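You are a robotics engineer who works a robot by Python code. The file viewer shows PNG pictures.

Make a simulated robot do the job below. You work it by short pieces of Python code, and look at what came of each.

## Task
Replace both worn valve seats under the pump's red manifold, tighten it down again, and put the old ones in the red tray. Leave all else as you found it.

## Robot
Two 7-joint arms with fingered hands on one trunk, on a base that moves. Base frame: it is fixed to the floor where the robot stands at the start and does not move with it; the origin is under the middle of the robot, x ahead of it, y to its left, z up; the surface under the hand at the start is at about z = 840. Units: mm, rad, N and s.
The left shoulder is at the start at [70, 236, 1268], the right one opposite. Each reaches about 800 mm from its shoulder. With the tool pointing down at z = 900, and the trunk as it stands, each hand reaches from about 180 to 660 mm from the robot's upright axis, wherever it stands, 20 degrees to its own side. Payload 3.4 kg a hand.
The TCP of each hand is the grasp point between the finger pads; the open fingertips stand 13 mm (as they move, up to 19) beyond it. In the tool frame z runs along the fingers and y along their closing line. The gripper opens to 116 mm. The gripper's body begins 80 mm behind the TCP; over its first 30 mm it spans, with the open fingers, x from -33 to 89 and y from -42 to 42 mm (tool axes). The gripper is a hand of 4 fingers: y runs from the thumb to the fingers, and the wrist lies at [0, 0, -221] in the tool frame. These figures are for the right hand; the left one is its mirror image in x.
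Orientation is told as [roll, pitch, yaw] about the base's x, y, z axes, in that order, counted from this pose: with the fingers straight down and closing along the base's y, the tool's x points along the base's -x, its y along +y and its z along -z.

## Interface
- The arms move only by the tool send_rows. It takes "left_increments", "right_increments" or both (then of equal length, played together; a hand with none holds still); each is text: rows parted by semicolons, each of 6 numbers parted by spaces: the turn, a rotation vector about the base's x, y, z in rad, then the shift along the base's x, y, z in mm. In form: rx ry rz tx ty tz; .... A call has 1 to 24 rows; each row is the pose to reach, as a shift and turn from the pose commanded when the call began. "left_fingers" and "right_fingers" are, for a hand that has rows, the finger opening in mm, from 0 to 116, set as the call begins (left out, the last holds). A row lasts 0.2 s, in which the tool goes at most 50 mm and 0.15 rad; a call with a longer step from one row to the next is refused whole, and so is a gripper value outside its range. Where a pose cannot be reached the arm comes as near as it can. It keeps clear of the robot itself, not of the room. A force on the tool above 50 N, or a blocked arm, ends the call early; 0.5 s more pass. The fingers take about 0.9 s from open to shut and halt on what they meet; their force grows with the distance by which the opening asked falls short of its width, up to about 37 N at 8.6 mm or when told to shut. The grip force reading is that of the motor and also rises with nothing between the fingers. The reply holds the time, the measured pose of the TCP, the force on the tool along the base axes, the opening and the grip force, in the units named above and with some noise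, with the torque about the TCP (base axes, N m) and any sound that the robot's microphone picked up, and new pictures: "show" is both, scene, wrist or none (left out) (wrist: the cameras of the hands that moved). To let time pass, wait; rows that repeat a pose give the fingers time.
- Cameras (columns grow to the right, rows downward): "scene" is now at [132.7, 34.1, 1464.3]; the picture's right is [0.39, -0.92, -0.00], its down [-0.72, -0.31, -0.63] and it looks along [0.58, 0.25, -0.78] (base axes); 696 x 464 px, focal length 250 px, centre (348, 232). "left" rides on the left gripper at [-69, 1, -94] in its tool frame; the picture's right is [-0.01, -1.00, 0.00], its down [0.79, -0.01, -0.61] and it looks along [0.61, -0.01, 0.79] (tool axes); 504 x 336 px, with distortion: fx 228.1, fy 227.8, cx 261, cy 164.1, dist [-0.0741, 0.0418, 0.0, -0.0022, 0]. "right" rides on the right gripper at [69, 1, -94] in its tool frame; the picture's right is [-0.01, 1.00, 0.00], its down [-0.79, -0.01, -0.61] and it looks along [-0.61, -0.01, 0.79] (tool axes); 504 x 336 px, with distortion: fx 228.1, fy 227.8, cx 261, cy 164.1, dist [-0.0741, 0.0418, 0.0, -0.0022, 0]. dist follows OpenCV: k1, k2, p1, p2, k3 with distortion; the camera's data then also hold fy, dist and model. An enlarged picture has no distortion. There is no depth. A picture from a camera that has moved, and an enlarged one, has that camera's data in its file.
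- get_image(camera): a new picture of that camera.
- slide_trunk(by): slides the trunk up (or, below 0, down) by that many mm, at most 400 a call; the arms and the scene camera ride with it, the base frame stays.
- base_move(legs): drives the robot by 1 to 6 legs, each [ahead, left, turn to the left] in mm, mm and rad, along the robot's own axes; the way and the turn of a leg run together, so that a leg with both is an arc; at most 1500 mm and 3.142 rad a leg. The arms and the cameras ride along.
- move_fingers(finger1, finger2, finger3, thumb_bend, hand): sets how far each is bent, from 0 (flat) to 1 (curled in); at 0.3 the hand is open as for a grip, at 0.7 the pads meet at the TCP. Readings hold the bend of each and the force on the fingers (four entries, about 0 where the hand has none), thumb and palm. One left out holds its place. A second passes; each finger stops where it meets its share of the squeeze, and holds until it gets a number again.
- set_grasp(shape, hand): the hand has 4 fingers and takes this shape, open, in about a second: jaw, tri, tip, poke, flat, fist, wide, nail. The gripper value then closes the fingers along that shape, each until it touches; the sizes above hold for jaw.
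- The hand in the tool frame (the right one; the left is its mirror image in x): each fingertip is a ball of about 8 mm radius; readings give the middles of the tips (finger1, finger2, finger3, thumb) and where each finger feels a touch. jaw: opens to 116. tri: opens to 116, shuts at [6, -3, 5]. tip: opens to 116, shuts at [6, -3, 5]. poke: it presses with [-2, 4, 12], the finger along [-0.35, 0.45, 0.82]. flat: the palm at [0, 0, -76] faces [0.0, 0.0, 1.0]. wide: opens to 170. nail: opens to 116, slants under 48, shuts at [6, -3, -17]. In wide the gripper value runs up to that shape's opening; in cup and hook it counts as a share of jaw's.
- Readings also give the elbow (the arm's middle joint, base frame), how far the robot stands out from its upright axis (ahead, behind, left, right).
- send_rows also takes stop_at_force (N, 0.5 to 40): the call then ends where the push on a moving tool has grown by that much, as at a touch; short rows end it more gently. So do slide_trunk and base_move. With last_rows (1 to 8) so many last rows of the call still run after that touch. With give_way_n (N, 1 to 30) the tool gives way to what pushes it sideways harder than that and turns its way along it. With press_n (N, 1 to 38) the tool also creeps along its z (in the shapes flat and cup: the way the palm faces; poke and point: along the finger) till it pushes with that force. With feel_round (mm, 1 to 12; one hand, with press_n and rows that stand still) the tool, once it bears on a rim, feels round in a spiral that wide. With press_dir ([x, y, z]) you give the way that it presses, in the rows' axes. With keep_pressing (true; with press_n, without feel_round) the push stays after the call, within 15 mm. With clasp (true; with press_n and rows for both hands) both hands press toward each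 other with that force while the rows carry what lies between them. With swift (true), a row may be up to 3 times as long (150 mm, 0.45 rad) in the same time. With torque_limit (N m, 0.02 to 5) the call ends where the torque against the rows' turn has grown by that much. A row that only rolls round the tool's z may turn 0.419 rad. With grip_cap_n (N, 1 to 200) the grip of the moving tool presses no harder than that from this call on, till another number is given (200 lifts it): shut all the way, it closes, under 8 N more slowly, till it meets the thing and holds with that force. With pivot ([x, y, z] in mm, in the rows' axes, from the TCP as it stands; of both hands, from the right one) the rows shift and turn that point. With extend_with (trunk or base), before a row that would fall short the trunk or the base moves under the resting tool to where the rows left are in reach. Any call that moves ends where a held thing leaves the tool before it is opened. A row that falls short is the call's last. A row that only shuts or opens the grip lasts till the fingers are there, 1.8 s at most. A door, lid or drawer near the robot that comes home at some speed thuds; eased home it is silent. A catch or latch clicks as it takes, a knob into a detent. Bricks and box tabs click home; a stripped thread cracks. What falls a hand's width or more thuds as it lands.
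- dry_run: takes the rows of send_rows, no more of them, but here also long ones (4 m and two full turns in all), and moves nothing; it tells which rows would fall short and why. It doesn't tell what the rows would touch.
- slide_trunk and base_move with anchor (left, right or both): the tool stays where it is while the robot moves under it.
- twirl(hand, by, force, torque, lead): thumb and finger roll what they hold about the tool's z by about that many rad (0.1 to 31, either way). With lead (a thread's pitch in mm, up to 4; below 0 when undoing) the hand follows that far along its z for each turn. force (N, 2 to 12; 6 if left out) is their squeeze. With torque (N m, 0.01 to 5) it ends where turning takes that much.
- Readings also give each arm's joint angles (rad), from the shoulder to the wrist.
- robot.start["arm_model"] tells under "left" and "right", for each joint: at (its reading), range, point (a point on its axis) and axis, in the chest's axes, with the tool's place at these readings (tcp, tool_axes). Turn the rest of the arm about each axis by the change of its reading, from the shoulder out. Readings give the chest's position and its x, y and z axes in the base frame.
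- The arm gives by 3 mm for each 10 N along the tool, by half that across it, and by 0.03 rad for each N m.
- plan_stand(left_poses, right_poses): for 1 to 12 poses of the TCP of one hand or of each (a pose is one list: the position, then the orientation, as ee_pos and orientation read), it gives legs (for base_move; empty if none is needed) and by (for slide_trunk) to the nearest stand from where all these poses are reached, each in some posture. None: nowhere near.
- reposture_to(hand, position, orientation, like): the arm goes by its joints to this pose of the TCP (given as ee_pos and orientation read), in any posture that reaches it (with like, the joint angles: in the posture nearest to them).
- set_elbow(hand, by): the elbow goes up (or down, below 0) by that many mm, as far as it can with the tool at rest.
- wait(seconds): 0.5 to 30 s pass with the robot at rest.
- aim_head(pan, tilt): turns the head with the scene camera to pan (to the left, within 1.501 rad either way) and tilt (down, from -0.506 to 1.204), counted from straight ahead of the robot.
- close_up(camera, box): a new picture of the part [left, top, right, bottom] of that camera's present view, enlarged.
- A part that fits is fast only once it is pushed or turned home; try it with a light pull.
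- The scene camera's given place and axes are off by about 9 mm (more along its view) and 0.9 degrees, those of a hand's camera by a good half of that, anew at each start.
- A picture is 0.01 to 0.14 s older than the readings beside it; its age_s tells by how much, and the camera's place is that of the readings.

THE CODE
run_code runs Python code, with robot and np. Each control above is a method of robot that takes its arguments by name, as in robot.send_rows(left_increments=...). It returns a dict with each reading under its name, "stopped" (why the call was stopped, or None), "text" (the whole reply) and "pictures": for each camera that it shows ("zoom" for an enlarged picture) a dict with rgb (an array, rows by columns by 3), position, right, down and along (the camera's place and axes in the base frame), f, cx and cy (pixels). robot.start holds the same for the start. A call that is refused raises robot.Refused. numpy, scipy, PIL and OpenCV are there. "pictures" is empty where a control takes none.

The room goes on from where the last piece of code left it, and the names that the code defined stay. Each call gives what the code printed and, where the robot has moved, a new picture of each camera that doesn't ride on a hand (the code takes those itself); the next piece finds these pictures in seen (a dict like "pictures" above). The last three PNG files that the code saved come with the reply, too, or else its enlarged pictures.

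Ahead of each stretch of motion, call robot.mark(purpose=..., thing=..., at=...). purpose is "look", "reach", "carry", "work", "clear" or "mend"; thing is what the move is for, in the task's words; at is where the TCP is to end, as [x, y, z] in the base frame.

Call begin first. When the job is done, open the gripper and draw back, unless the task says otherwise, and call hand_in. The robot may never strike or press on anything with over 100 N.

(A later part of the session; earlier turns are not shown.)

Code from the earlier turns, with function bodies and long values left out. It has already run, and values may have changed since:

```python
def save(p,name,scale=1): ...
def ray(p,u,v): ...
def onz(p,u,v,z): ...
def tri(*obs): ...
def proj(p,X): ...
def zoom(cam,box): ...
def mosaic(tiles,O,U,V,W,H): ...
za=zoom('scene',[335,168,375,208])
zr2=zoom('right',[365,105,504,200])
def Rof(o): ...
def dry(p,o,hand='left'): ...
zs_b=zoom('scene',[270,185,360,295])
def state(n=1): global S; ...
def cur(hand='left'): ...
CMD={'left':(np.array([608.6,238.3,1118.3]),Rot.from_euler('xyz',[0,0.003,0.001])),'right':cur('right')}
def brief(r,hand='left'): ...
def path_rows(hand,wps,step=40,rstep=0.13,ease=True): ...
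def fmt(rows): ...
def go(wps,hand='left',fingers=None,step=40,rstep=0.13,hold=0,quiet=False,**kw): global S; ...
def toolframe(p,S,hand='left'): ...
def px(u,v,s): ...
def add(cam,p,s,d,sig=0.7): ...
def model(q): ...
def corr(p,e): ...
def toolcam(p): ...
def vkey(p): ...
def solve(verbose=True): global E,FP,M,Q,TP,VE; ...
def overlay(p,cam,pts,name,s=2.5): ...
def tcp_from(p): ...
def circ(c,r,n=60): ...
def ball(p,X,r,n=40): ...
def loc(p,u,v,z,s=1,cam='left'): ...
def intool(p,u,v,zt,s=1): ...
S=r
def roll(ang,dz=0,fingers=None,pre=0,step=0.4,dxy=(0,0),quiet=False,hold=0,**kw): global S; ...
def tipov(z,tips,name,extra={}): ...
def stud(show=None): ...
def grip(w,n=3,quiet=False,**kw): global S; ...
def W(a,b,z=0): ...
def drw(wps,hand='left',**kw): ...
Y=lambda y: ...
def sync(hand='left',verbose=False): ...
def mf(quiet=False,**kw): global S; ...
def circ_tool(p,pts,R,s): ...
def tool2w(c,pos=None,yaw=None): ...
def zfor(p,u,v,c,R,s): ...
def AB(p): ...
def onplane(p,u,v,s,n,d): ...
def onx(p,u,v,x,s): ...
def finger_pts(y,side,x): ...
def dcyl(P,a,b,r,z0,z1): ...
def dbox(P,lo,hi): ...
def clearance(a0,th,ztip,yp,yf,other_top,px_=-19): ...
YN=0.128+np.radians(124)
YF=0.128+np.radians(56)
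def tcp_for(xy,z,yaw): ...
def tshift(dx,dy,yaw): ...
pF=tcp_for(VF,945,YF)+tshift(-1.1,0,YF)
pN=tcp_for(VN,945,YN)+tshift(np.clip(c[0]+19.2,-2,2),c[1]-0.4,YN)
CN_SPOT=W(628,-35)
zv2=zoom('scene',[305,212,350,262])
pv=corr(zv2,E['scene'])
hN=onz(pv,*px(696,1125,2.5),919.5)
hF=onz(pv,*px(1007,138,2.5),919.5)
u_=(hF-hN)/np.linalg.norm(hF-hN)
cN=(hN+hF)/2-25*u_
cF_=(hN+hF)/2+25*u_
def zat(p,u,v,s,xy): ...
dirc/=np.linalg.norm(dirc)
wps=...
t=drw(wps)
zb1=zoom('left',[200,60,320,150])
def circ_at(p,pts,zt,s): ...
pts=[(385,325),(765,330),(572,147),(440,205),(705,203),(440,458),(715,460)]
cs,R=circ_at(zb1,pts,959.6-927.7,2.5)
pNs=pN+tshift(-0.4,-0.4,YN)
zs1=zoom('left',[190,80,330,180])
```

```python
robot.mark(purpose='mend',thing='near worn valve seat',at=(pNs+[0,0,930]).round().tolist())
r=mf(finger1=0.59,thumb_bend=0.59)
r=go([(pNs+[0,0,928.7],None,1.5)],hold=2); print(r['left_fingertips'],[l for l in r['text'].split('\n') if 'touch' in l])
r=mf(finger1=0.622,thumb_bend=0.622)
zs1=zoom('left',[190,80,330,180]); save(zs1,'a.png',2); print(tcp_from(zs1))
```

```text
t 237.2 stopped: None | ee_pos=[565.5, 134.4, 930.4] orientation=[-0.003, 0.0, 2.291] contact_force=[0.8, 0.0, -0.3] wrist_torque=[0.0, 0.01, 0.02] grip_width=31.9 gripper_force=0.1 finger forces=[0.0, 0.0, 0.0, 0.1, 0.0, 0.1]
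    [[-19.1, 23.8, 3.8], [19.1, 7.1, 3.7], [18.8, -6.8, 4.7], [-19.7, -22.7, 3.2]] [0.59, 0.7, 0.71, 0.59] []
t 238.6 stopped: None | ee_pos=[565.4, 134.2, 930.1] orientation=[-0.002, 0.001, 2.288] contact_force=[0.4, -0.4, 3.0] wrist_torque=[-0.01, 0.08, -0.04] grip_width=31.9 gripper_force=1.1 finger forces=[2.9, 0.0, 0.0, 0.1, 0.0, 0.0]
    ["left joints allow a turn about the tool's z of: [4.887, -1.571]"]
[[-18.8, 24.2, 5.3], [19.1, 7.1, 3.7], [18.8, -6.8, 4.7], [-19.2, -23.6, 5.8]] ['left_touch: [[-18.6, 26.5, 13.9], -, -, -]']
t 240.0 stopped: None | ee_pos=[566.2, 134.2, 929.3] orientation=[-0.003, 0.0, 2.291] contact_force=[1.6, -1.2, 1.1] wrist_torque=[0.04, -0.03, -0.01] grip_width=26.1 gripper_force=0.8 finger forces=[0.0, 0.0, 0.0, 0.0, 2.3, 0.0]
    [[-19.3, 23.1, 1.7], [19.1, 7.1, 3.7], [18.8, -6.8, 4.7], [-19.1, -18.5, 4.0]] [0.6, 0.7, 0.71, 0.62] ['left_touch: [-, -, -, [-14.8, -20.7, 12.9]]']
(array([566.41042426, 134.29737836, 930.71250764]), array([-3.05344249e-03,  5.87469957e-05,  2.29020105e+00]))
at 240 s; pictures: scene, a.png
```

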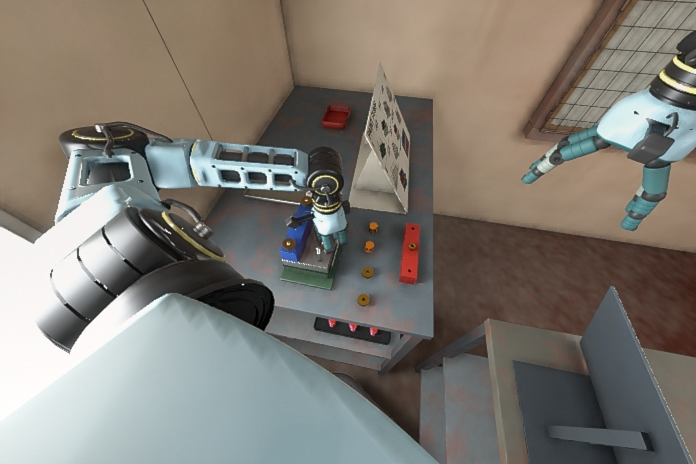

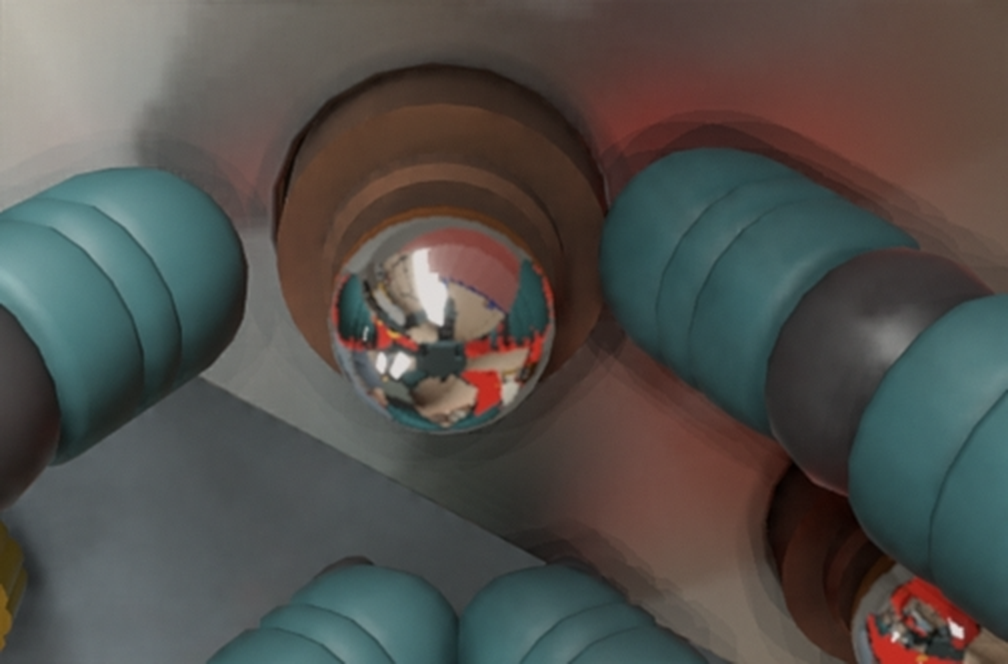

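```python
p2=[(277,245),(290,190),(340,132),(442,104),(530,128),(585,180),(310,342),(570,350)]
for z in (922,923,924,925,926,927,928):
    a=circ_at(zb1,pts,959.6-z,2.5); b=circ_at(zs1,p2,929.9-z,2); print(z,a[0].round(2),round(a[1],2),b[0].round(2),round(b[1],2))
def sph(p,pts,s,R=7.94):
    D=np.array([ray(corr(toolcam(p),E['left']),*px(u,v,s))[1] for u,v in pts]); n=np.linalg.lstsq(D,np.ones(len(D)),rcond=None)[0]
    ang=np.arccos(1/np.linalg.norm(n)); return corr(toolcam(p),E['left'])['position']+n/np.linalg.norm(n)*R/np.sin(ang)
print(sph(zb1,[(447,392),(699,392),(572,270),(575,517)],2.5),sph(zs1,[(330,325),(555,325),(442,220),(443,434)],2))
for z in (916,917,918,919,920):
    a=circ_at(zb1,[(376,275),(400,195),(450,140),(555,101),(680,140),(745,215),(766,290)],959.6-z,2.5); b=circ_at(zs1,[(272,205),(298,128),(350,88),(428,63),(530,85),(590,140),(610,205)],929.9-z,2); print('well',z,a[0].round(2),round(a[1],2),b[0].round(2),round(b[1],2))
```

```text
922 [-17.66  -0.1 ] 12.61 [-17.55   1.29] 12.6
923 [-18.05  -0.11] 12.52 [-18.05   1.25] 12.48
924 [-18.44  -0.13] 12.42 [-18.56   1.22] 12.35
925 [-18.83  -0.15] 12.33 [-19.07   1.19] 12.23
926 [-19.22  -0.16] 12.23 [-19.57   1.15] 12.11
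927 [-19.62  -0.18] 12.14 [-20.08   1.12] 11.99
928 [-20.01  -0.2 ] 12.04 [-20.58   1.08] 11.87
[-1.64984192e+01  1.57855078e-02  3.17071075e+01] [-16.28093602   1.06724067   0.18055646]
well 916 [-17.99   0.39] 13.44 [-17.4    1.39] 13.57
well 917 [-18.37   0.37] 13.34 [-17.87   1.36] 13.45
well 918 [-18.74   0.35] 13.25 [-18.35   1.32] 13.32
well 919 [-19.11   0.33] 13.15 [-18.83   1.29] 13.2
well 920 [-19.48   0.31] 13.06 [-19.31   1.26] 13.07
at 240 s; pictures: none, as the robot has not moved
```

```python
r=go([(pNs+tshift(0,0.6,YN)+[0,0,930.2],None,1.5)],quiet=True)
r=mf(finger1=0.585,thumb_bend=0.585)
r=mf(finger1=0.622,thumb_bend=0.622)
zs1=zoom('left',[190,80,330,180]); save(zs1,'a.png',2); print(tcp_from(zs1))
```

```text
t 241.8 stopped: None | ee_pos=[564.3, 133.0, 929.9] orientation=[-0.003, 0.001, 2.291] contact_force=[-0.1, 0.3, -0.1] wrist_torque=[-0.01, -0.01, 0.01] grip_width=35.6 gripper_force=0.1 finger forces=[0.1, 0.1, 0.0, 0.0, 0.0, 0.0]
    [[-18.5, 24.7, 3.9], [19.1, 7.1, 3.7], [18.8, -6.8, 4.7], [-18.7, -25.9, 4.7]] [0.58, 0.7, 0.71, 0.58] []
t 242.7 stopped: None | ee_pos=[564.4, 133.0, 929.9] orientation=[-0.002, 0.001, 2.291] contact_force=[0.0, -0.5, 0.1] wrist_torque=[-0.01, -0.01, -0.02] grip_width=24.8 gripper_force=0.2 finger forces=[0.0, 0.0, 0.0, 0.0, 0.0, 0.0]
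    [[-19.5, 20.1, 3.8], [19.1, 7.1, 3.7], [18.8, -6.8, 4.7], [-19.6, -19.7, 5.1]] [0.62, 0.7, 0.71, 0.62] []
(array([565.89790363, 135.02808762, 930.7856937 ]), array([-9.01557820e-04, -1.66337450e-03,  2.28906443e+00]))
at 243 s; pictures: scene, a.png
```

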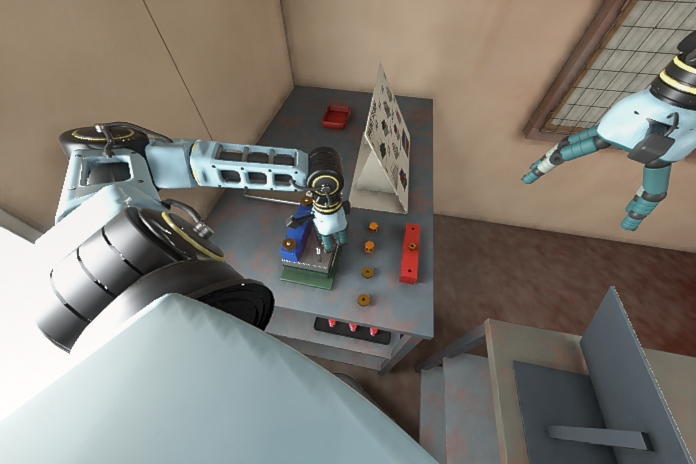

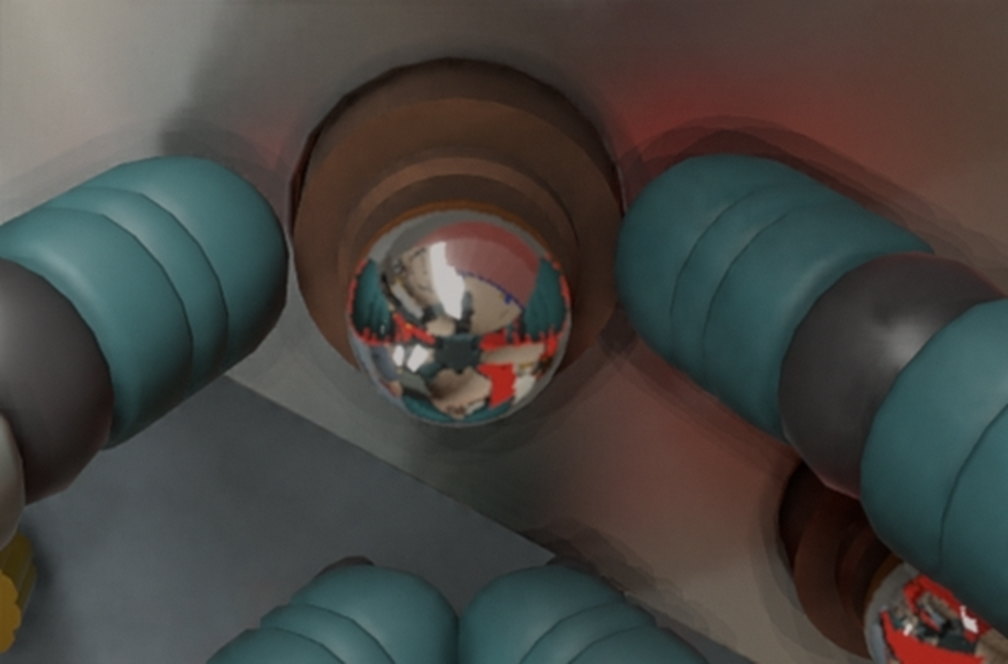

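```python
r=mf(finger1=0.637,thumb_bend=0.637)
zs1=zoom('left',[190,80,330,180]); save(zs1,'a.png',2)
```

```text
t 244.1 stopped: None | ee_pos=[564.3, 133.0, 930.3] orientation=[-0.002, 0.001, 2.291] contact_force=[-0.3, 0.7, 1.4] wrist_torque=[0.03, 0.04, 0.01] grip_width=21.7 gripper_force=1.7 finger forces=[1.6, 0.0, 0.1, 0.0, 1.0, 0.1]
    [[-19.0, 19.4, 5.3], [19.1, 7.1, 3.7], [18.8, -6.8, 4.7], [-19.0, -18.1, 4.7]] [0.62, 0.7, 0.71, 0.64] ['left_touch: [[-18.1, 15.7, 11.2], -, -, [-17.9, -12.0, 9.0]]']
at 244 s; pictures: scene, a.png
```

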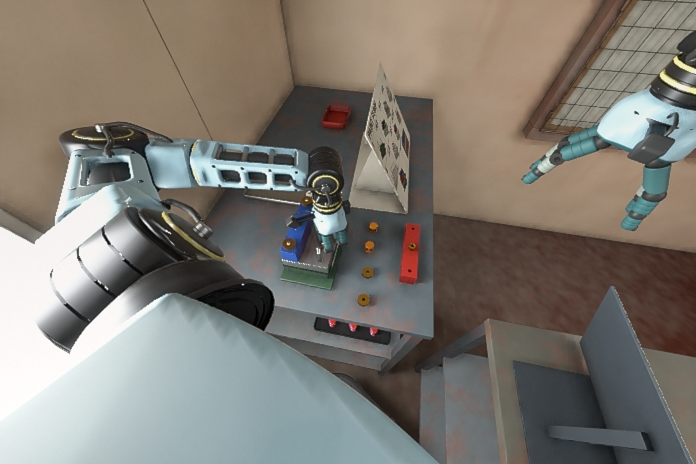

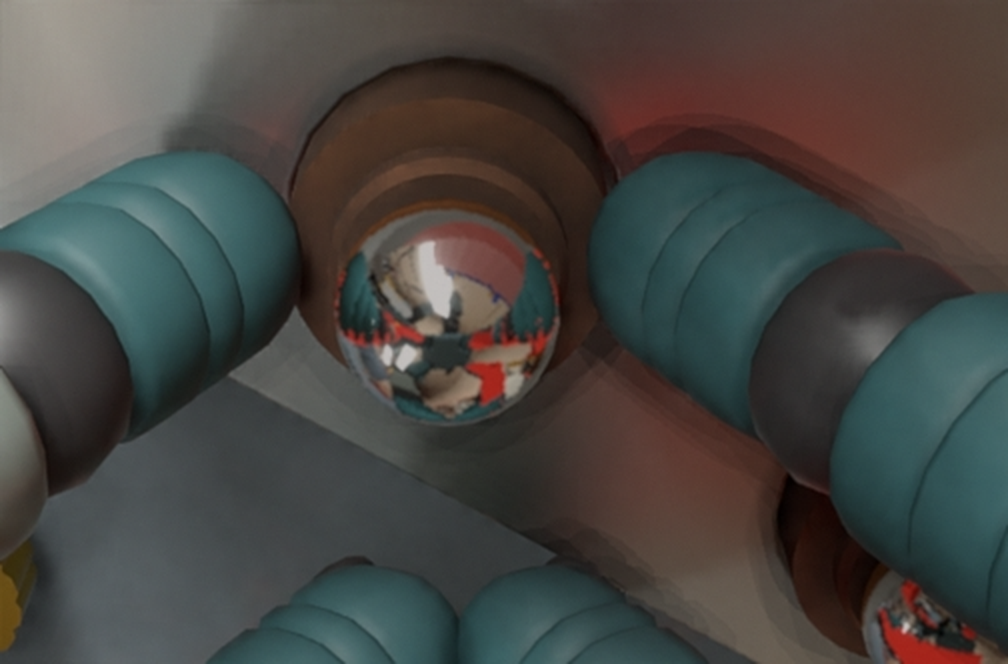

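```python
r=mf(finger1=0.643,thumb_bend=0.641)
p0=CMD['left'][0].copy()
robot.mark(purpose='work',thing='near worn valve seat',at=(p0+[0,0,4]).round().tolist())
r=go([(p0+[0,0,4.5],None,1.5)],hold=2); print(r['left_fingertips'],[l for l in r['text'].split('\n') if 'touch' in l])
zs2=zoom('left',[190,80,330,180]); save(zs2,'a.png',2)
```

```text
t 245.0 stopped: None | ee_pos=[565.7, 133.3, 931.4] orientation=[-0.003, 0.0, 2.291] contact_force=[0.0, -0.1, 2.9] wrist_torque=[0.07, 0.04, -0.03] grip_width=12.6 gripper_force=3.7 finger forces=[3.9, 0.0, 0.1, 0.1, 2.9, 0.0]
    [[-19.6, 11.7, 1.9], [19.1, 7.1, 3.7], [18.8, -6.8, 4.7], [-18.6, -15.8, 4.4]] [0.68, 0.7, 0.71, 0.64] ['left_touch: [[-18.0, 10.1, 6.4], -, -, [-17.7, -10.5, 5.8]]']
t 246.3 stopped: stopped in row 5 (left hand): the held thing left the tool; the commanded pose is now the measured one | ee_pos=[564.1, 133.9, 934.5] orientation=[-0.002, 0.001, 2.291] contact_force=[0.1, 0.4, -0.4] wrist_torque=[0.03, 0.0, -0.05] grip_width=20.2 gripper_force=0.0 finger forces=[0.1, 0.1, 0.1, 0.1, 0.0, 0.0]
    ["left joints allow a turn about the tool's z of: [4.887, -1.222]", 'stopped in row 5 (left hand): the held thing left the tool; the commanded pose is now the measured one']
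[[-19.2, 18.4, 5.2], [19.1, 7.1, 3.7], [18.8, -6.8, 4.7], [-19.0, -17.0, 5.3]] []
at 246 s; pictures: scene, a.png
```

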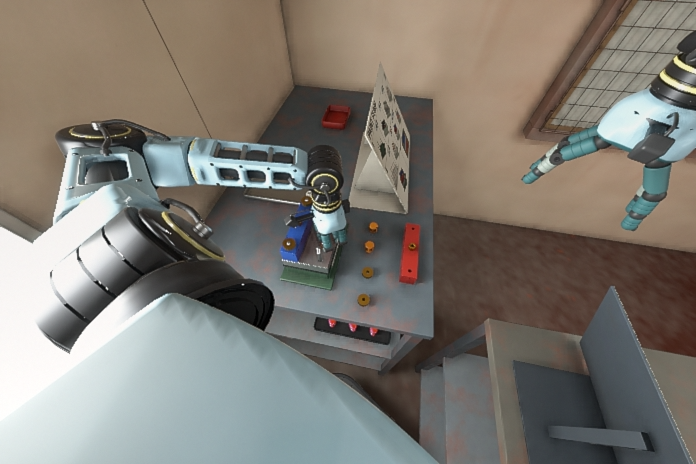

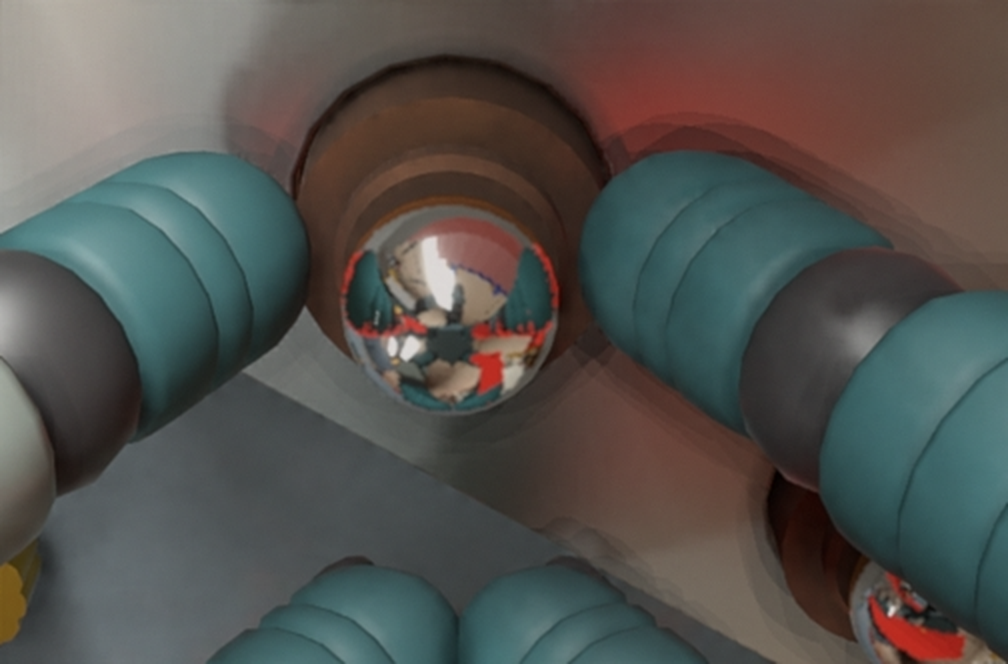

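```python
CMD['left']=(CMD['left'][0],Y(YN)); sync(verbose=True)
b=sph(zs2,[(340,310),(560,310),(450,205),(450,413)],2,R=7.75); print(b)
robot.mark(purpose='reach',thing='near valve ball',at=(pNs+[0,0,937]).round().tolist())
p0=CMD['left'][0].copy()
bz=S['left_ee_pos'][2]-932.3
b2=intool(zs2,450,309,bz,2); print(b2)
r=go([(p0+tshift(np.clip(b2[0]+19,-2,2),b2[1]-0.4,YN)+[0,0,937.0-S['left_ee_pos'][2]],None,2)],hold=1)
zs3_=zoom('left',[190,80,330,180]); save(zs3_,'a.png',2)
save(zoom('scene',[290,165,345,215]),'b.png',2)
```

```text
cmd est [564.68 134.41 933.91] had [564.1 133.9 934.5]
[-17.22340407   0.52980894   1.14405135]
[-16.74665847   0.58256265   2.2       ]
t 247.1 stopped: None | ee_pos=[565.8, 134.1, 936.9] orientation=[-0.002, 0.001, 2.291] contact_force=[-0.3, 0.8, 0.9] wrist_torque=[-0.01, 0.03, -0.04] grip_width=19.2 gripper_force=0.1 finger forces=[0.0, 0.0, 0.0, 0.1, 0.1, 0.0]
    ["left joints allow a turn about the tool's z of: [4.887, -1.222]"]
at 247 s; pictures: scene, a.png, b.png
```

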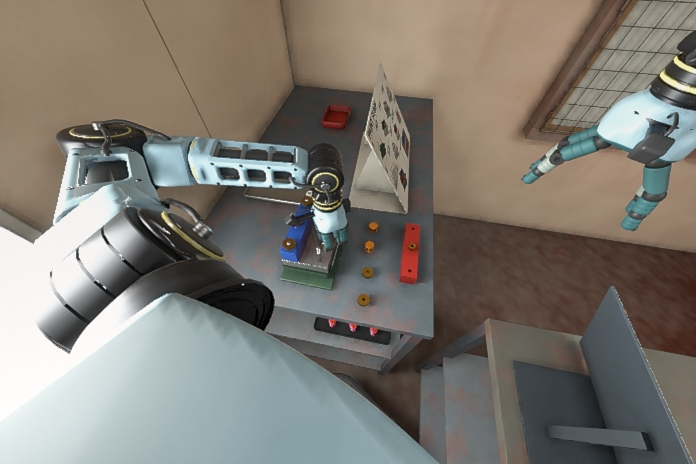

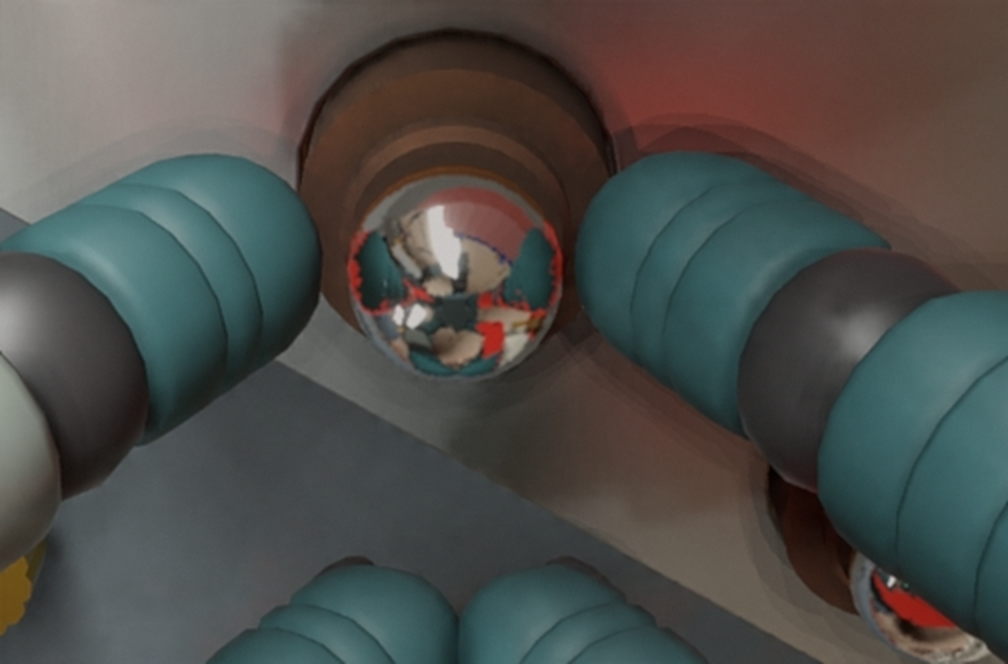

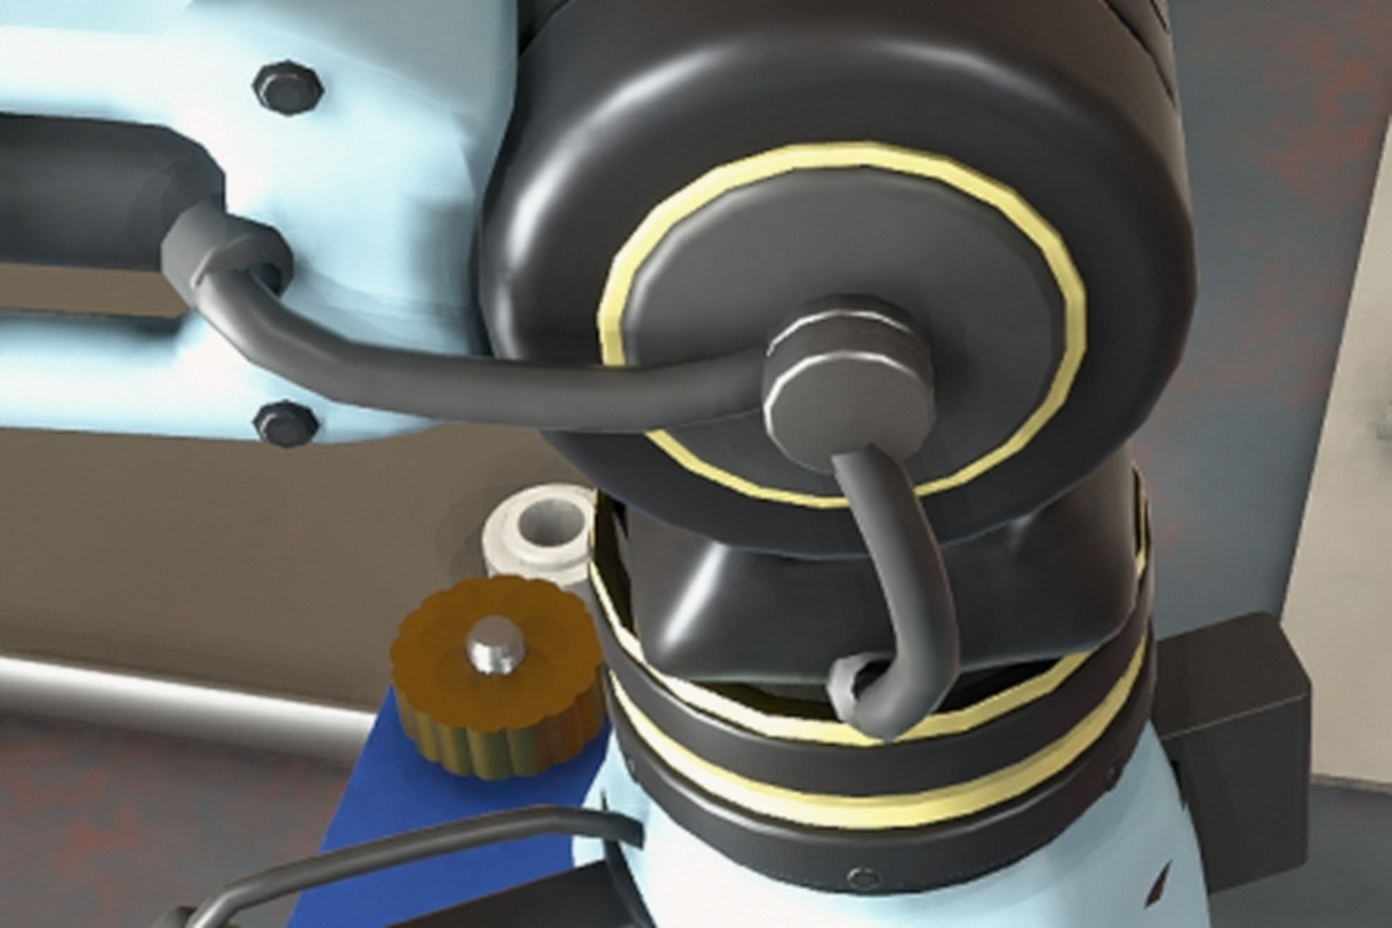

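```python
r=mf(finger1=0.665,thumb_bend=0.665)
BALL_N_PICK=(CMD['left'][0].copy(),np.array(S['left_ee_pos']))
zq=zoom('left',[190,80,330,180]); save(zq,'a.png',2)
pa=corr(za,E['scene']+VE[vkey(za)])
for z in (857,860,863):
    print(z,onz(pa,*px(490,428,1.5),z).round(1),onz(pa,*px(572,196,1.5),z).round(1),onz(corr(zs_b,E['scene']),*px(654,71,2),z).round(1),onz(corr(zr2,E['right']),*px(262,305,2),z).round(1))
print('tray rim',[AB(onz(pa,*px(u,v,1.5),856)) for u,v in [(725,75),(640,420),(415,595),(0,512)]])
```

```text
t 248.3 stopped: None | ee_pos=[565.6, 134.0, 937.0] orientation=[-0.002, 0.001, 2.291] contact_force=[0.3, 0.1, -0.8] wrist_torque=[0.0, 0.0, -0.01] grip_width=13.1 gripper_force=3.1 finger forces=[3.2, 0.1, 0.0, 0.0, 3.2, 0.0]
    [[-19.0, 14.4, 5.2], [19.1, 7.1, 3.7], [18.8, -6.8, 4.7], [-18.9, -14.0, 4.0]] [0.65, 0.7, 0.71, 0.65] ['left_touch: [[-18.1, 7.6, 5.9], -, -, [-18.8, -6.4, 5.4]]']
857 [766.3 291.9 857. ] [842.2 304.8 857. ] [765.8 292.1 857. ] [760.1 292.2 857. ]
860 [763.2 290.6 860. ] [838.7 303.5 860. ] [763.2 290.5 860. ] [758.1 290.  860. ]
863 [760.1 289.4 863. ] [835.2 302.2 863. ] [760.6 289.  863. ] [756.1 287.8 863. ]
tray rim [array([926.4, 171.5, 856. ]), array([810. , 161.3, 856. ]), array([747. , 191.4, 856. ]), array([746.1, 278.6, 856. ])]
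at 248 s; pictures: scene, a.png
```

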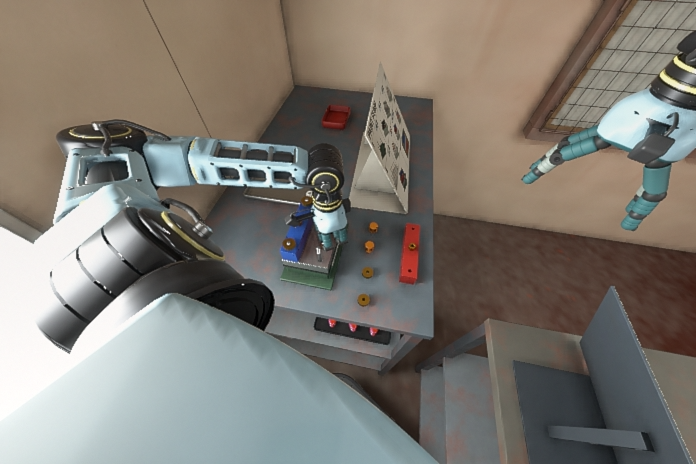

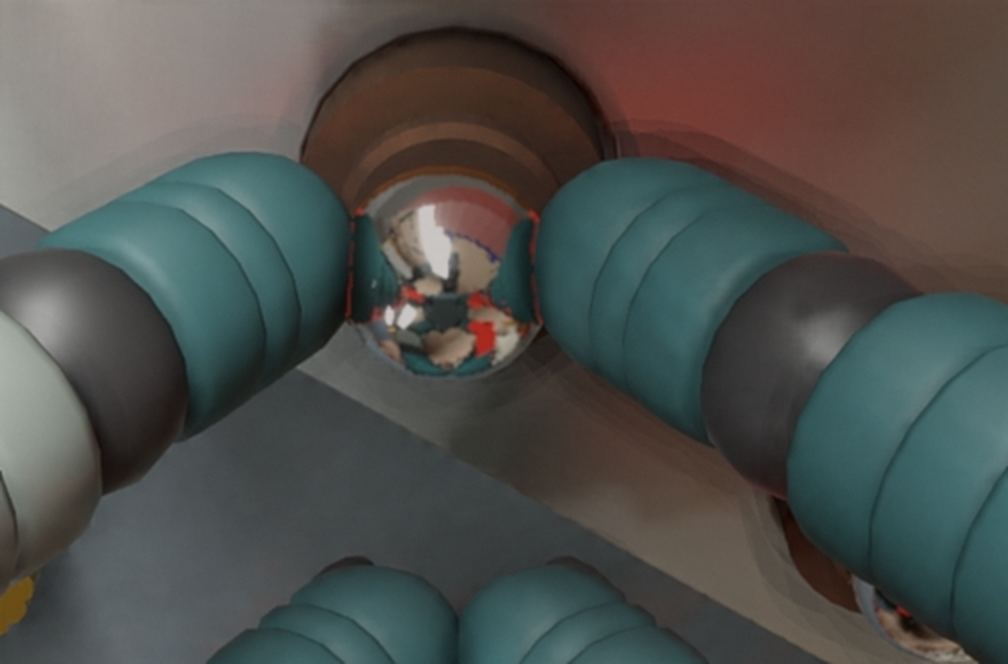

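```python
YT=0.13+np.radians(65)
SA=np.array([763.0,290.5]); SB=np.array([838.8,303.5])
robot.mark(purpose='carry',thing='near valve ball',at=tcp_for(SA,870,YT).round().tolist())
p0=CMD['left'][0].copy()
r=go([(p0+[0,0,14],None,4)]); print(r['left_fingertips'])
assert not r['stopped'] and r['left_finger forces'][0]>2
wps=[(p0*[1,1,0]+[0,0,1000],None,20),(tcp_for(W(690,120),1005,1.75),Y(1.75),28),(tcp_for(SA,975,YT)+[-5,0,0],Y(YT),28),(tcp_for(SA,915,YT),None,22),(tcp_for(SA,892,YT),None,12)]
t=drw(wps); assert 'every row' in t,t
r=go(wps,hold=1); print(r['left_joint angles'],r['left_elbow'],r['left_fingertips'])
zt1=zoom('left',[160,30,360,180]); save(zt1,'a.png',2.5); print(tcp_from(zt1))
```

```text
t 249.5 stopped: None | ee_pos=[565.7, 132.8, 948.5] orientation=[-0.003, 0.001, 2.291] contact_force=[0.0, 0.4, -0.2] wrist_torque=[-0.01, 0.04, -0.02] grip_width=12.9 gripper_force=4.0 finger forces=[3.6, 0.0, 0.0, 0.1, 3.7, 0.1]
    ["left joints allow a turn about the tool's z of: [4.887, -1.222]"]
[[-18.9, 13.4, 4.1], [19.1, 7.1, 3.7], [18.8, -6.8, 4.7], [-18.9, -14.0, 4.0]]
t 253.7 stopped: None | ee_pos=[757.9, 272.2, 892.6] orientation=[-0.001, 0.001, 1.267] contact_force=[0.3, -0.2, -0.4] wrist_torque=[0.03, -0.01, 0.0] grip_width=12.8 gripper_force=2.9 finger forces=[3.5, 0.0, 0.0, 0.1, 3.4, 0.0]
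    ["left joints allow a turn about the tool's z of: [2.967, -3.142]"]
[0.613, 1.068, -0.621, 1.15, -1.962, 1.452, -0.014] [460.9, 332.4, 1161.3] [[-18.9, 13.4, 4.1], [19.1, 7.1, 3.7], [18.8, -6.8, 4.7], [-18.9, -14.0, 4.0]]
(array([758.24911512, 272.16443482, 892.86031721]), array([-9.35131931e-04,  2.27197990e-03,  1.26371892e+00]))
at 254 s; pictures: scene, a.png
```

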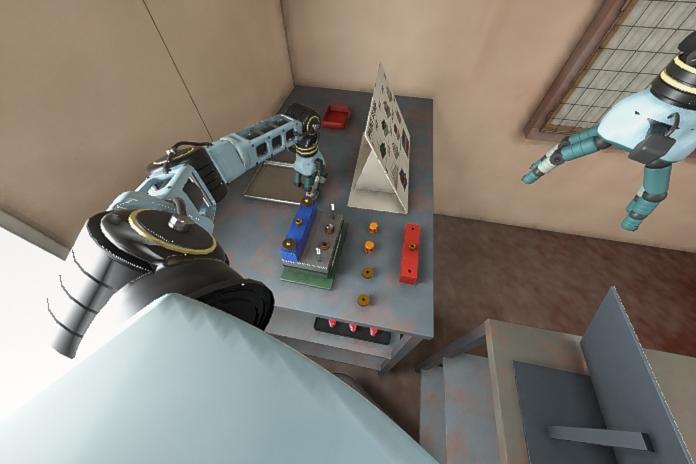

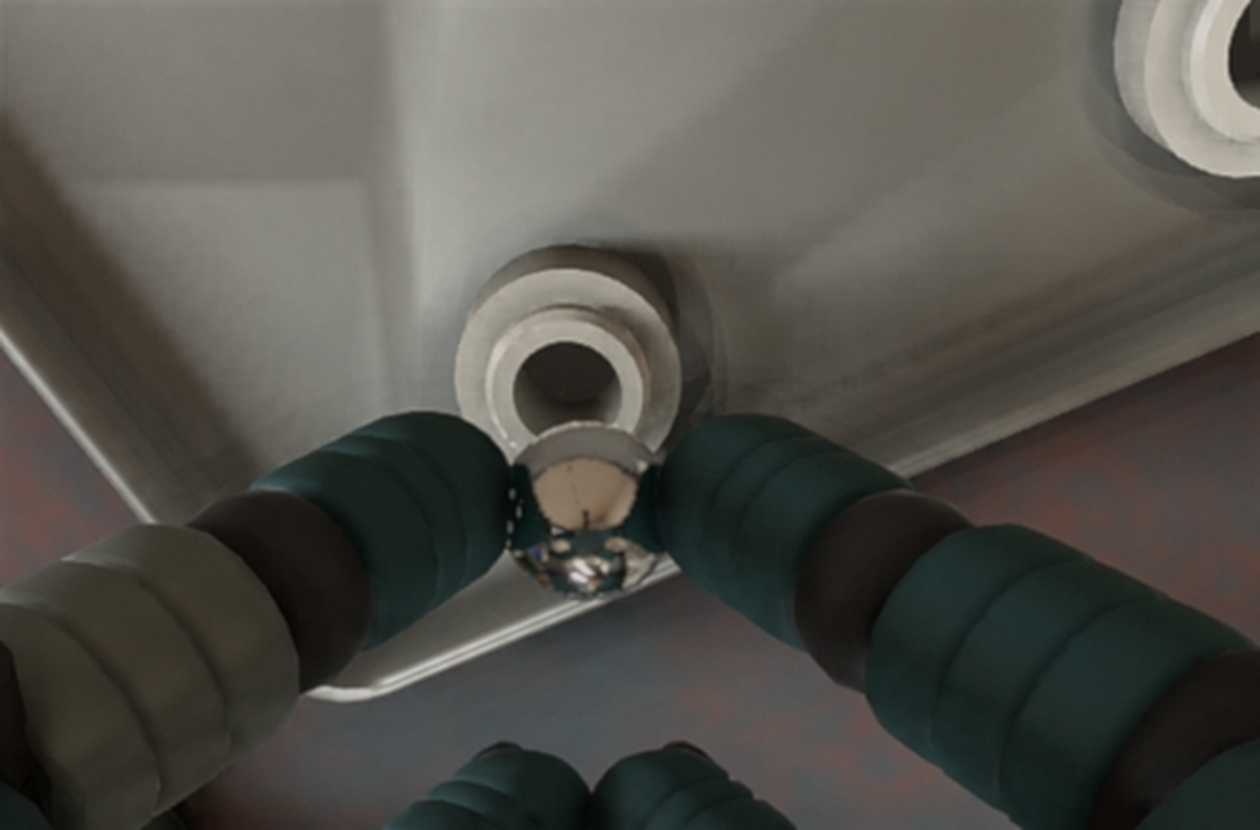

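```python
def circ_R(p,pts,R,s):
    zs=np.linspace(-20,120,281); best=min(zs,key=lambda z:abs(circ_at(p,pts,z,s)[1]-R)); c,_=circ_at(p,pts,best,s); return np.array([c[0],c[1],best])
zt2=zoom('left',[215,60,310,150]); save(zt2,'a.png',2.5)
sh=[(455,375),(681,378),(568,268),(490,297),(647,298)]
cs=circ_R(zt1,sh,12.5,2.5); print('shoulder',cs,tool2w(cs))
hole=[(513,392),(620,393),(566,341)]
for dz in (3,4,5): print(dz,circ_at(zt1,hole,cs[2]-dz,2.5))
print('bottom',[(dz,np.hypot(*(intool(zt1,570,245,cs[2]+dz,2.5)[:2]-cs[:2])).round(2)) for dz in (8,10,12,14)])
print('ball',intool(zt1,587,510,4.5,2.5))
print('rim',[AB(tool2w(intool(zt1,u,v,cs[2],2.5))) for u,v in [(380,695),(680,570),(900,478),(1259,332),(0,335),(150,520)]])
print('B',tool2w(intool(zt1,1145,75,cs[2],2.5)),tool2w(intool(zt1,1240,177,cs[2],2.5)))
```

```text
shoulder [-17.86677263   2.91085576  35.5       ] [760.49044436 290.07487406 857.07925788]
3 (array([-17.85735624,   3.08395409]), 5.811187734582182)
4 (array([-18.26322482,   3.04241003]), 5.765883077197882)
5 (array([-18.6690934 ,   3.00086596]), 5.7205784198135845)
bottom [(8, np.float64(12.46)), (10, np.float64(11.89)), (12, np.float64(11.32)), (14, np.float64(10.75))]
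ball [-18.32373729   0.34700607   4.5       ]
rim [array([750.3, 161.4, 857.1]), array([793.6, 162.1, 857.1]), array([821.8, 162.7, 857.1]), array([862.2, 163. , 857.1]), array([738.5, 219.3, 857. ]), array([739.1, 194.7, 857. ])]
B [823.03793369 302.64668785 857.10447354] [831.81438571 290.41507421 857.1255532 ]
at 254 s; pictures: a.png
```

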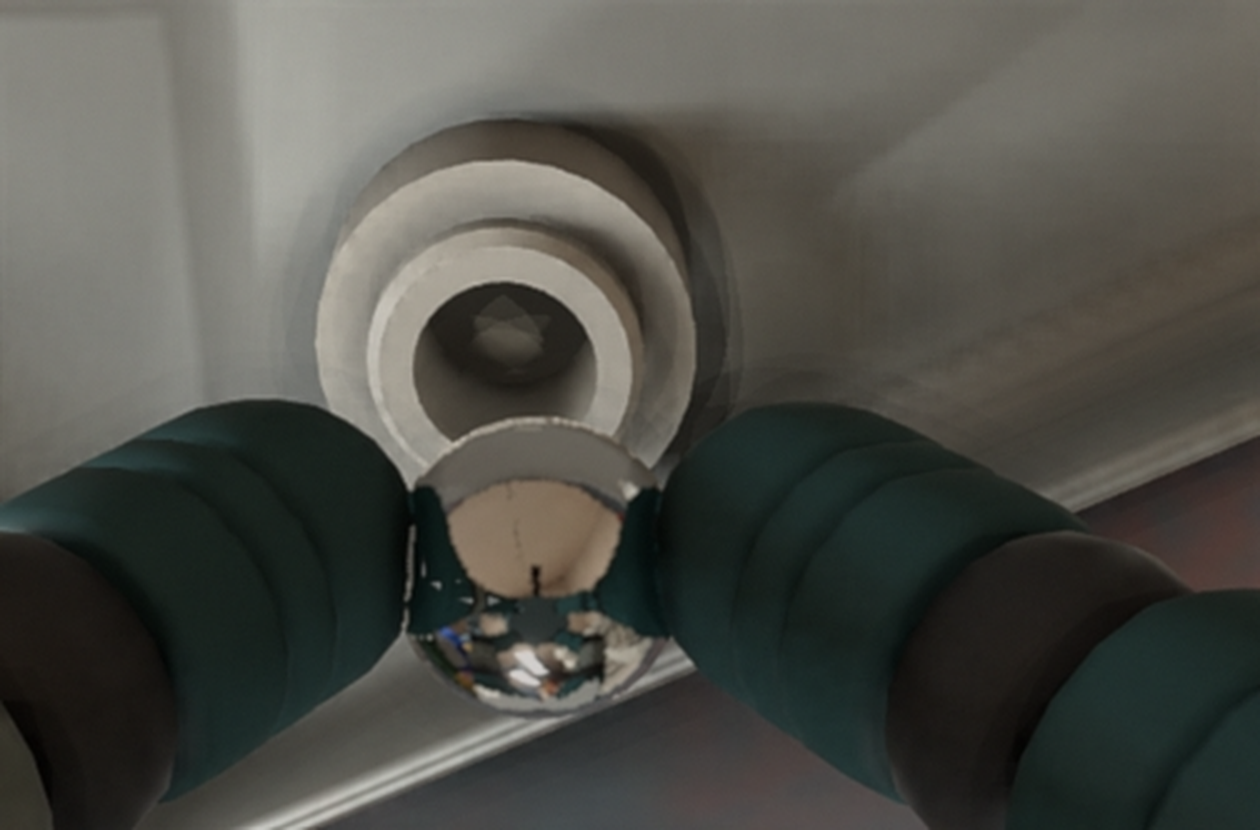

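```python
pA=tcp_for(SA,0,YT)+tshift(0.3,2.55,YT)
r=go([(pA+[0,0,877],None,6)],quiet=True)
r=go([(pA+[0,0,866],None,1.2)],stop_at_force=1.5); CMD['left']=(CMD['left'][0],Y(YT)); sync(verbose=True)
print(r['left_fingertips'],[l for l in r['text'].split('\n') if 'touch' in l])
zt3=zoom('left',[190,80,330,180]); save(zt3,'a.png',2)
```

```text
t 256.7 stopped: stopped in row 7 (left hand): the force on the tool changed by as much as was asked; the commanded pose now lies on the row's line, as far along as the tool got | ee_pos=[755.2, 273.0, 872.0] orientation=[-0.001, 0.003, 1.267] contact_force=[0.2, -0.2, -0.5] wrist_torque=[-0.01, -0.03, -0.02] grip_width=14.5 gripper_force=0.7 finger forces=[0.9, 0.0, 0.0, 0.1, 0.9, 0.0]
    ["left joints allow a turn about the tool's z of: [2.967, -3.142]", "stopped in row 7 (left hand): the force on the tool changed by as much as was asked; the commanded pose now lies on the row's line, as far along as the tool got"]
cmd est [754.6  272.88 872.34] had [755.2 273.  872. ]
[[-18.5, 15.3, 6.2], [19.1, 7.1, 3.7], [18.8, -6.8, 4.7], [-19.4, -15.7, 6.0]] ['left_touch: [[-17.7, 7.7, 7.0], -, -, [-18.3, -7.8, 6.9]]']
at 257 s; pictures: scene, a.png
```

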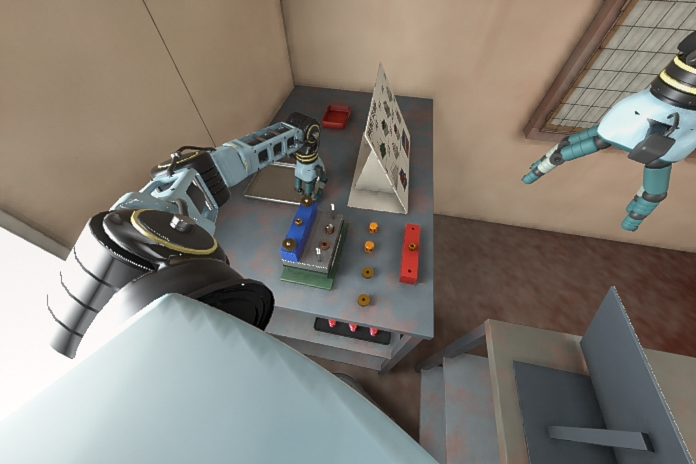

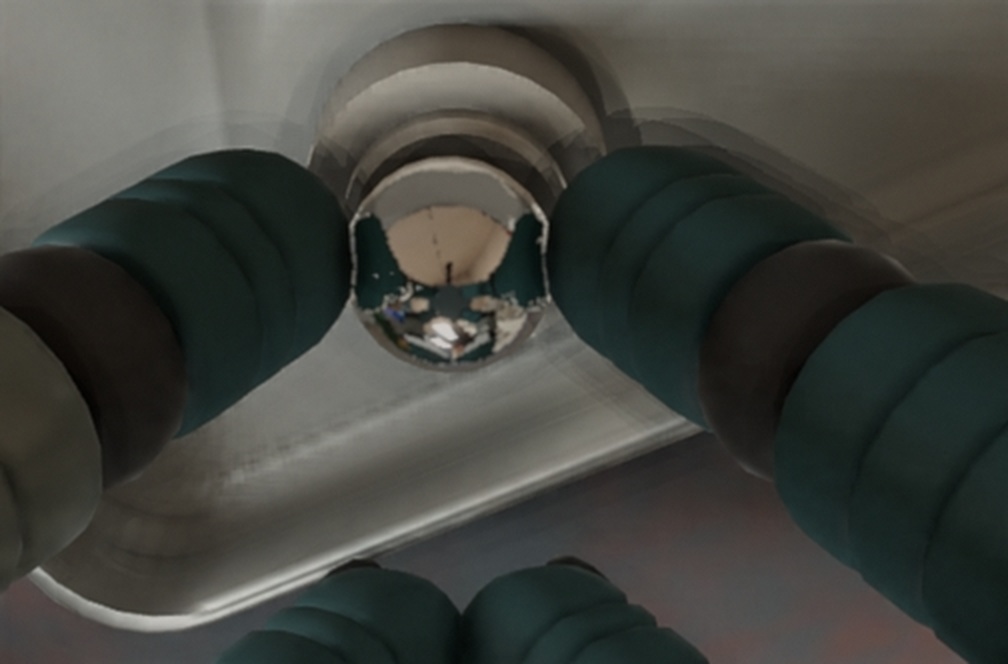

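```python
robot.mark(purpose='clear',thing='near valve ball',at=(pA+[0,0,900]).round().tolist())
r=mf(finger1=0.61,thumb_bend=0.61)
zt4=zoom('left',[190,80,330,180]); save(zt4,'a.png',2)
A_POSE=(CMD['left'][0].copy(),np.array(S['left_ee_pos']))
assert max(r['left_finger forces'])<0.6
pFb=pF*[1,1,0]+tshift(0.8,0.5,YF)
robot.mark(purpose='reach',thing='far valve ball',at=(pFb+[0,0,937]).round().tolist())
wps=[(pA+[0,0,900],None,14),(pA+[-3,0,985],None,40),(tcp_for(W(700,125),1003,1.2),Y(1.2),35),(pFb+[0,0,1000],Y(YF),35),(pFb+[0,0,955],None,20)]
t=drw(wps); assert 'every row' in t,t
r=go(wps,hold=1)
zb2=zoom('left',[200,60,320,150]); save(zb2,'b.png',2.5); print(tcp_from(zb2),CMD['left'][0])
```

```text
t 257.8 stopped: None | ee_pos=[755.4, 273.1, 872.5] orientation=[-0.001, 0.001, 1.267] contact_force=[-0.3, -0.1, 0.3] wrist_torque=[0.0, 0.01, 0.0] grip_width=28.2 gripper_force=0.0 finger forces=[0.1, 0.0, 0.1, 0.0, 0.0, 0.0]
    [[-19.6, 21.9, 5.5], [19.1, 7.1, 3.7], [18.8, -6.8, 4.7], [-19.1, -22.1, 5.7]] [0.61, 0.7, 0.7, 0.61] []
t 261.4 stopped: None | ee_pos=[595.6, 135.0, 955.3] orientation=[-0.001, 0.0, 1.108] contact_force=[-0.1, -0.5, 0.3] wrist_torque=[0.04, 0.0, 0.0] grip_width=27.8 gripper_force=0.0 finger forces=[0.0, 0.0, 0.0, 0.0, 0.0, 0.1]
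    ["left joints allow a turn about the tool's z of: [3.491, -2.443]"]
(array([594.92174574, 135.03920593, 955.587676  ]), array([ 9.59756575e-04, -7.31486306e-05,  1.10396482e+00])) [595.46079049 136.413388   955.        ]
at 261 s; pictures: scene, a.png, b.png
```

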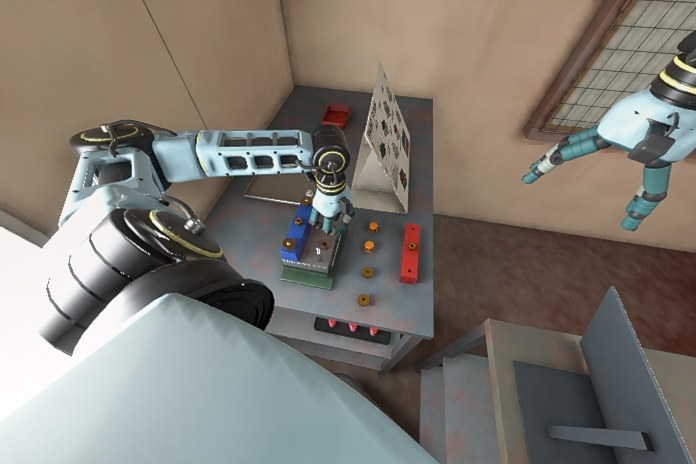

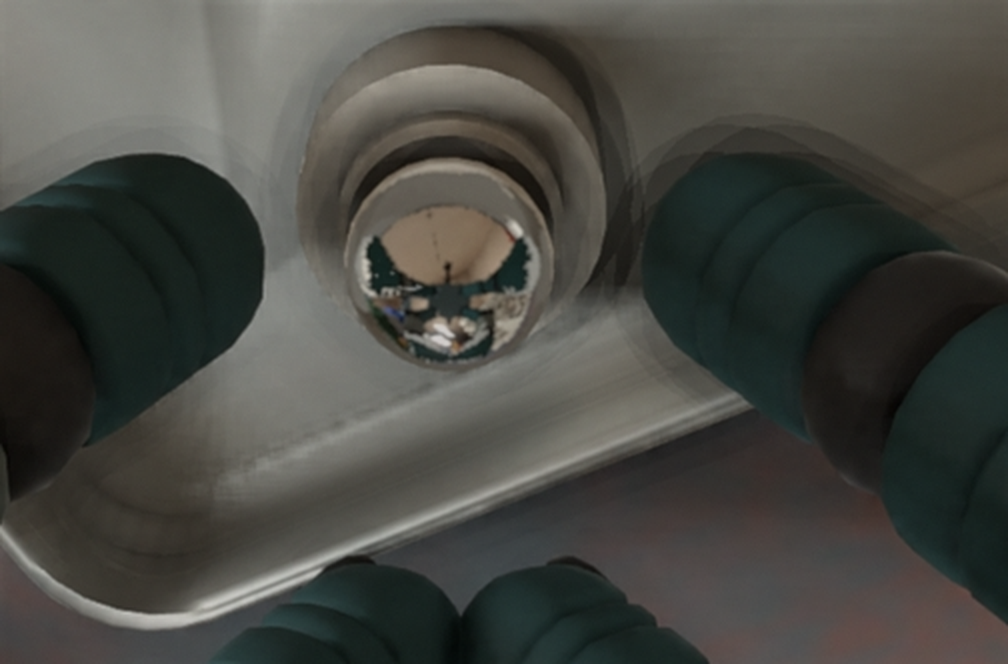

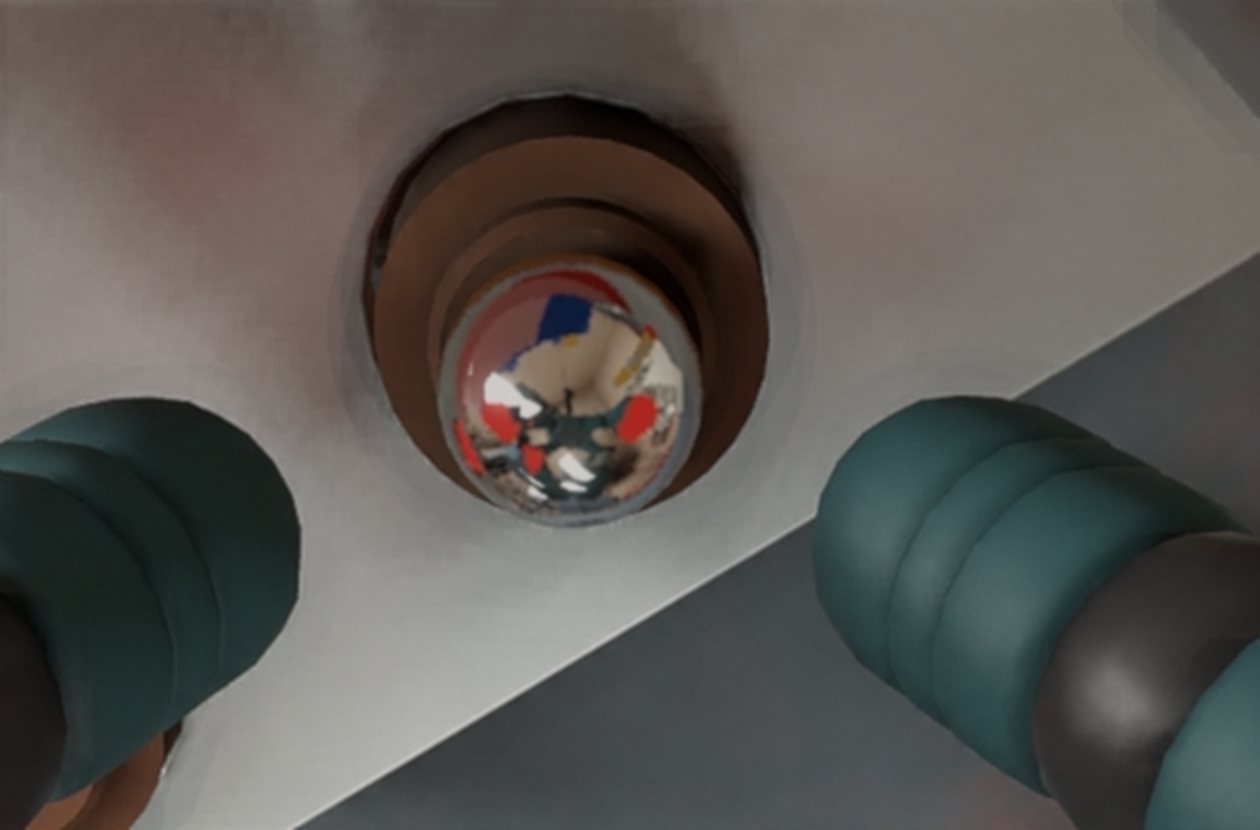

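```python
b=intool(zb2,571,393,955.4-932.3,2.5); print(b, sph(zb2,[(439,392),(703,392),(570,262),(572,527)],2.5,7.75))
pFb=pFb+tshift(b[0]+18.8,b[1]-0.3,YF)
r=go([(pFb+[0,0,943],None,6),(pFb+[0,0,936.6],None,3)],hold=1)
zq=zoom('left',[190,80,330,180]); save(zq,'a.png',2)
```

```text
[-2.02496334e+01 -2.72547332e-03  2.31000000e+01] [-20.64223861  -0.04573625  21.62336967]
t 262.9 stopped: None | ee_pos=[597.7, 137.6, 935.3] orientation=[-0.001, -0.002, 1.108] contact_force=[-0.1, -0.4, 0.7] wrist_torque=[-0.01, 0.01, 0.04] grip_width=27.8 gripper_force=0.0 finger forces=[0.0, 0.0, 0.0, 0.0, 0.0, 0.0]
    ["left joints allow a turn about the tool's z of: [3.491, -2.443]"]
at 263 s; pictures: scene, a.png
```

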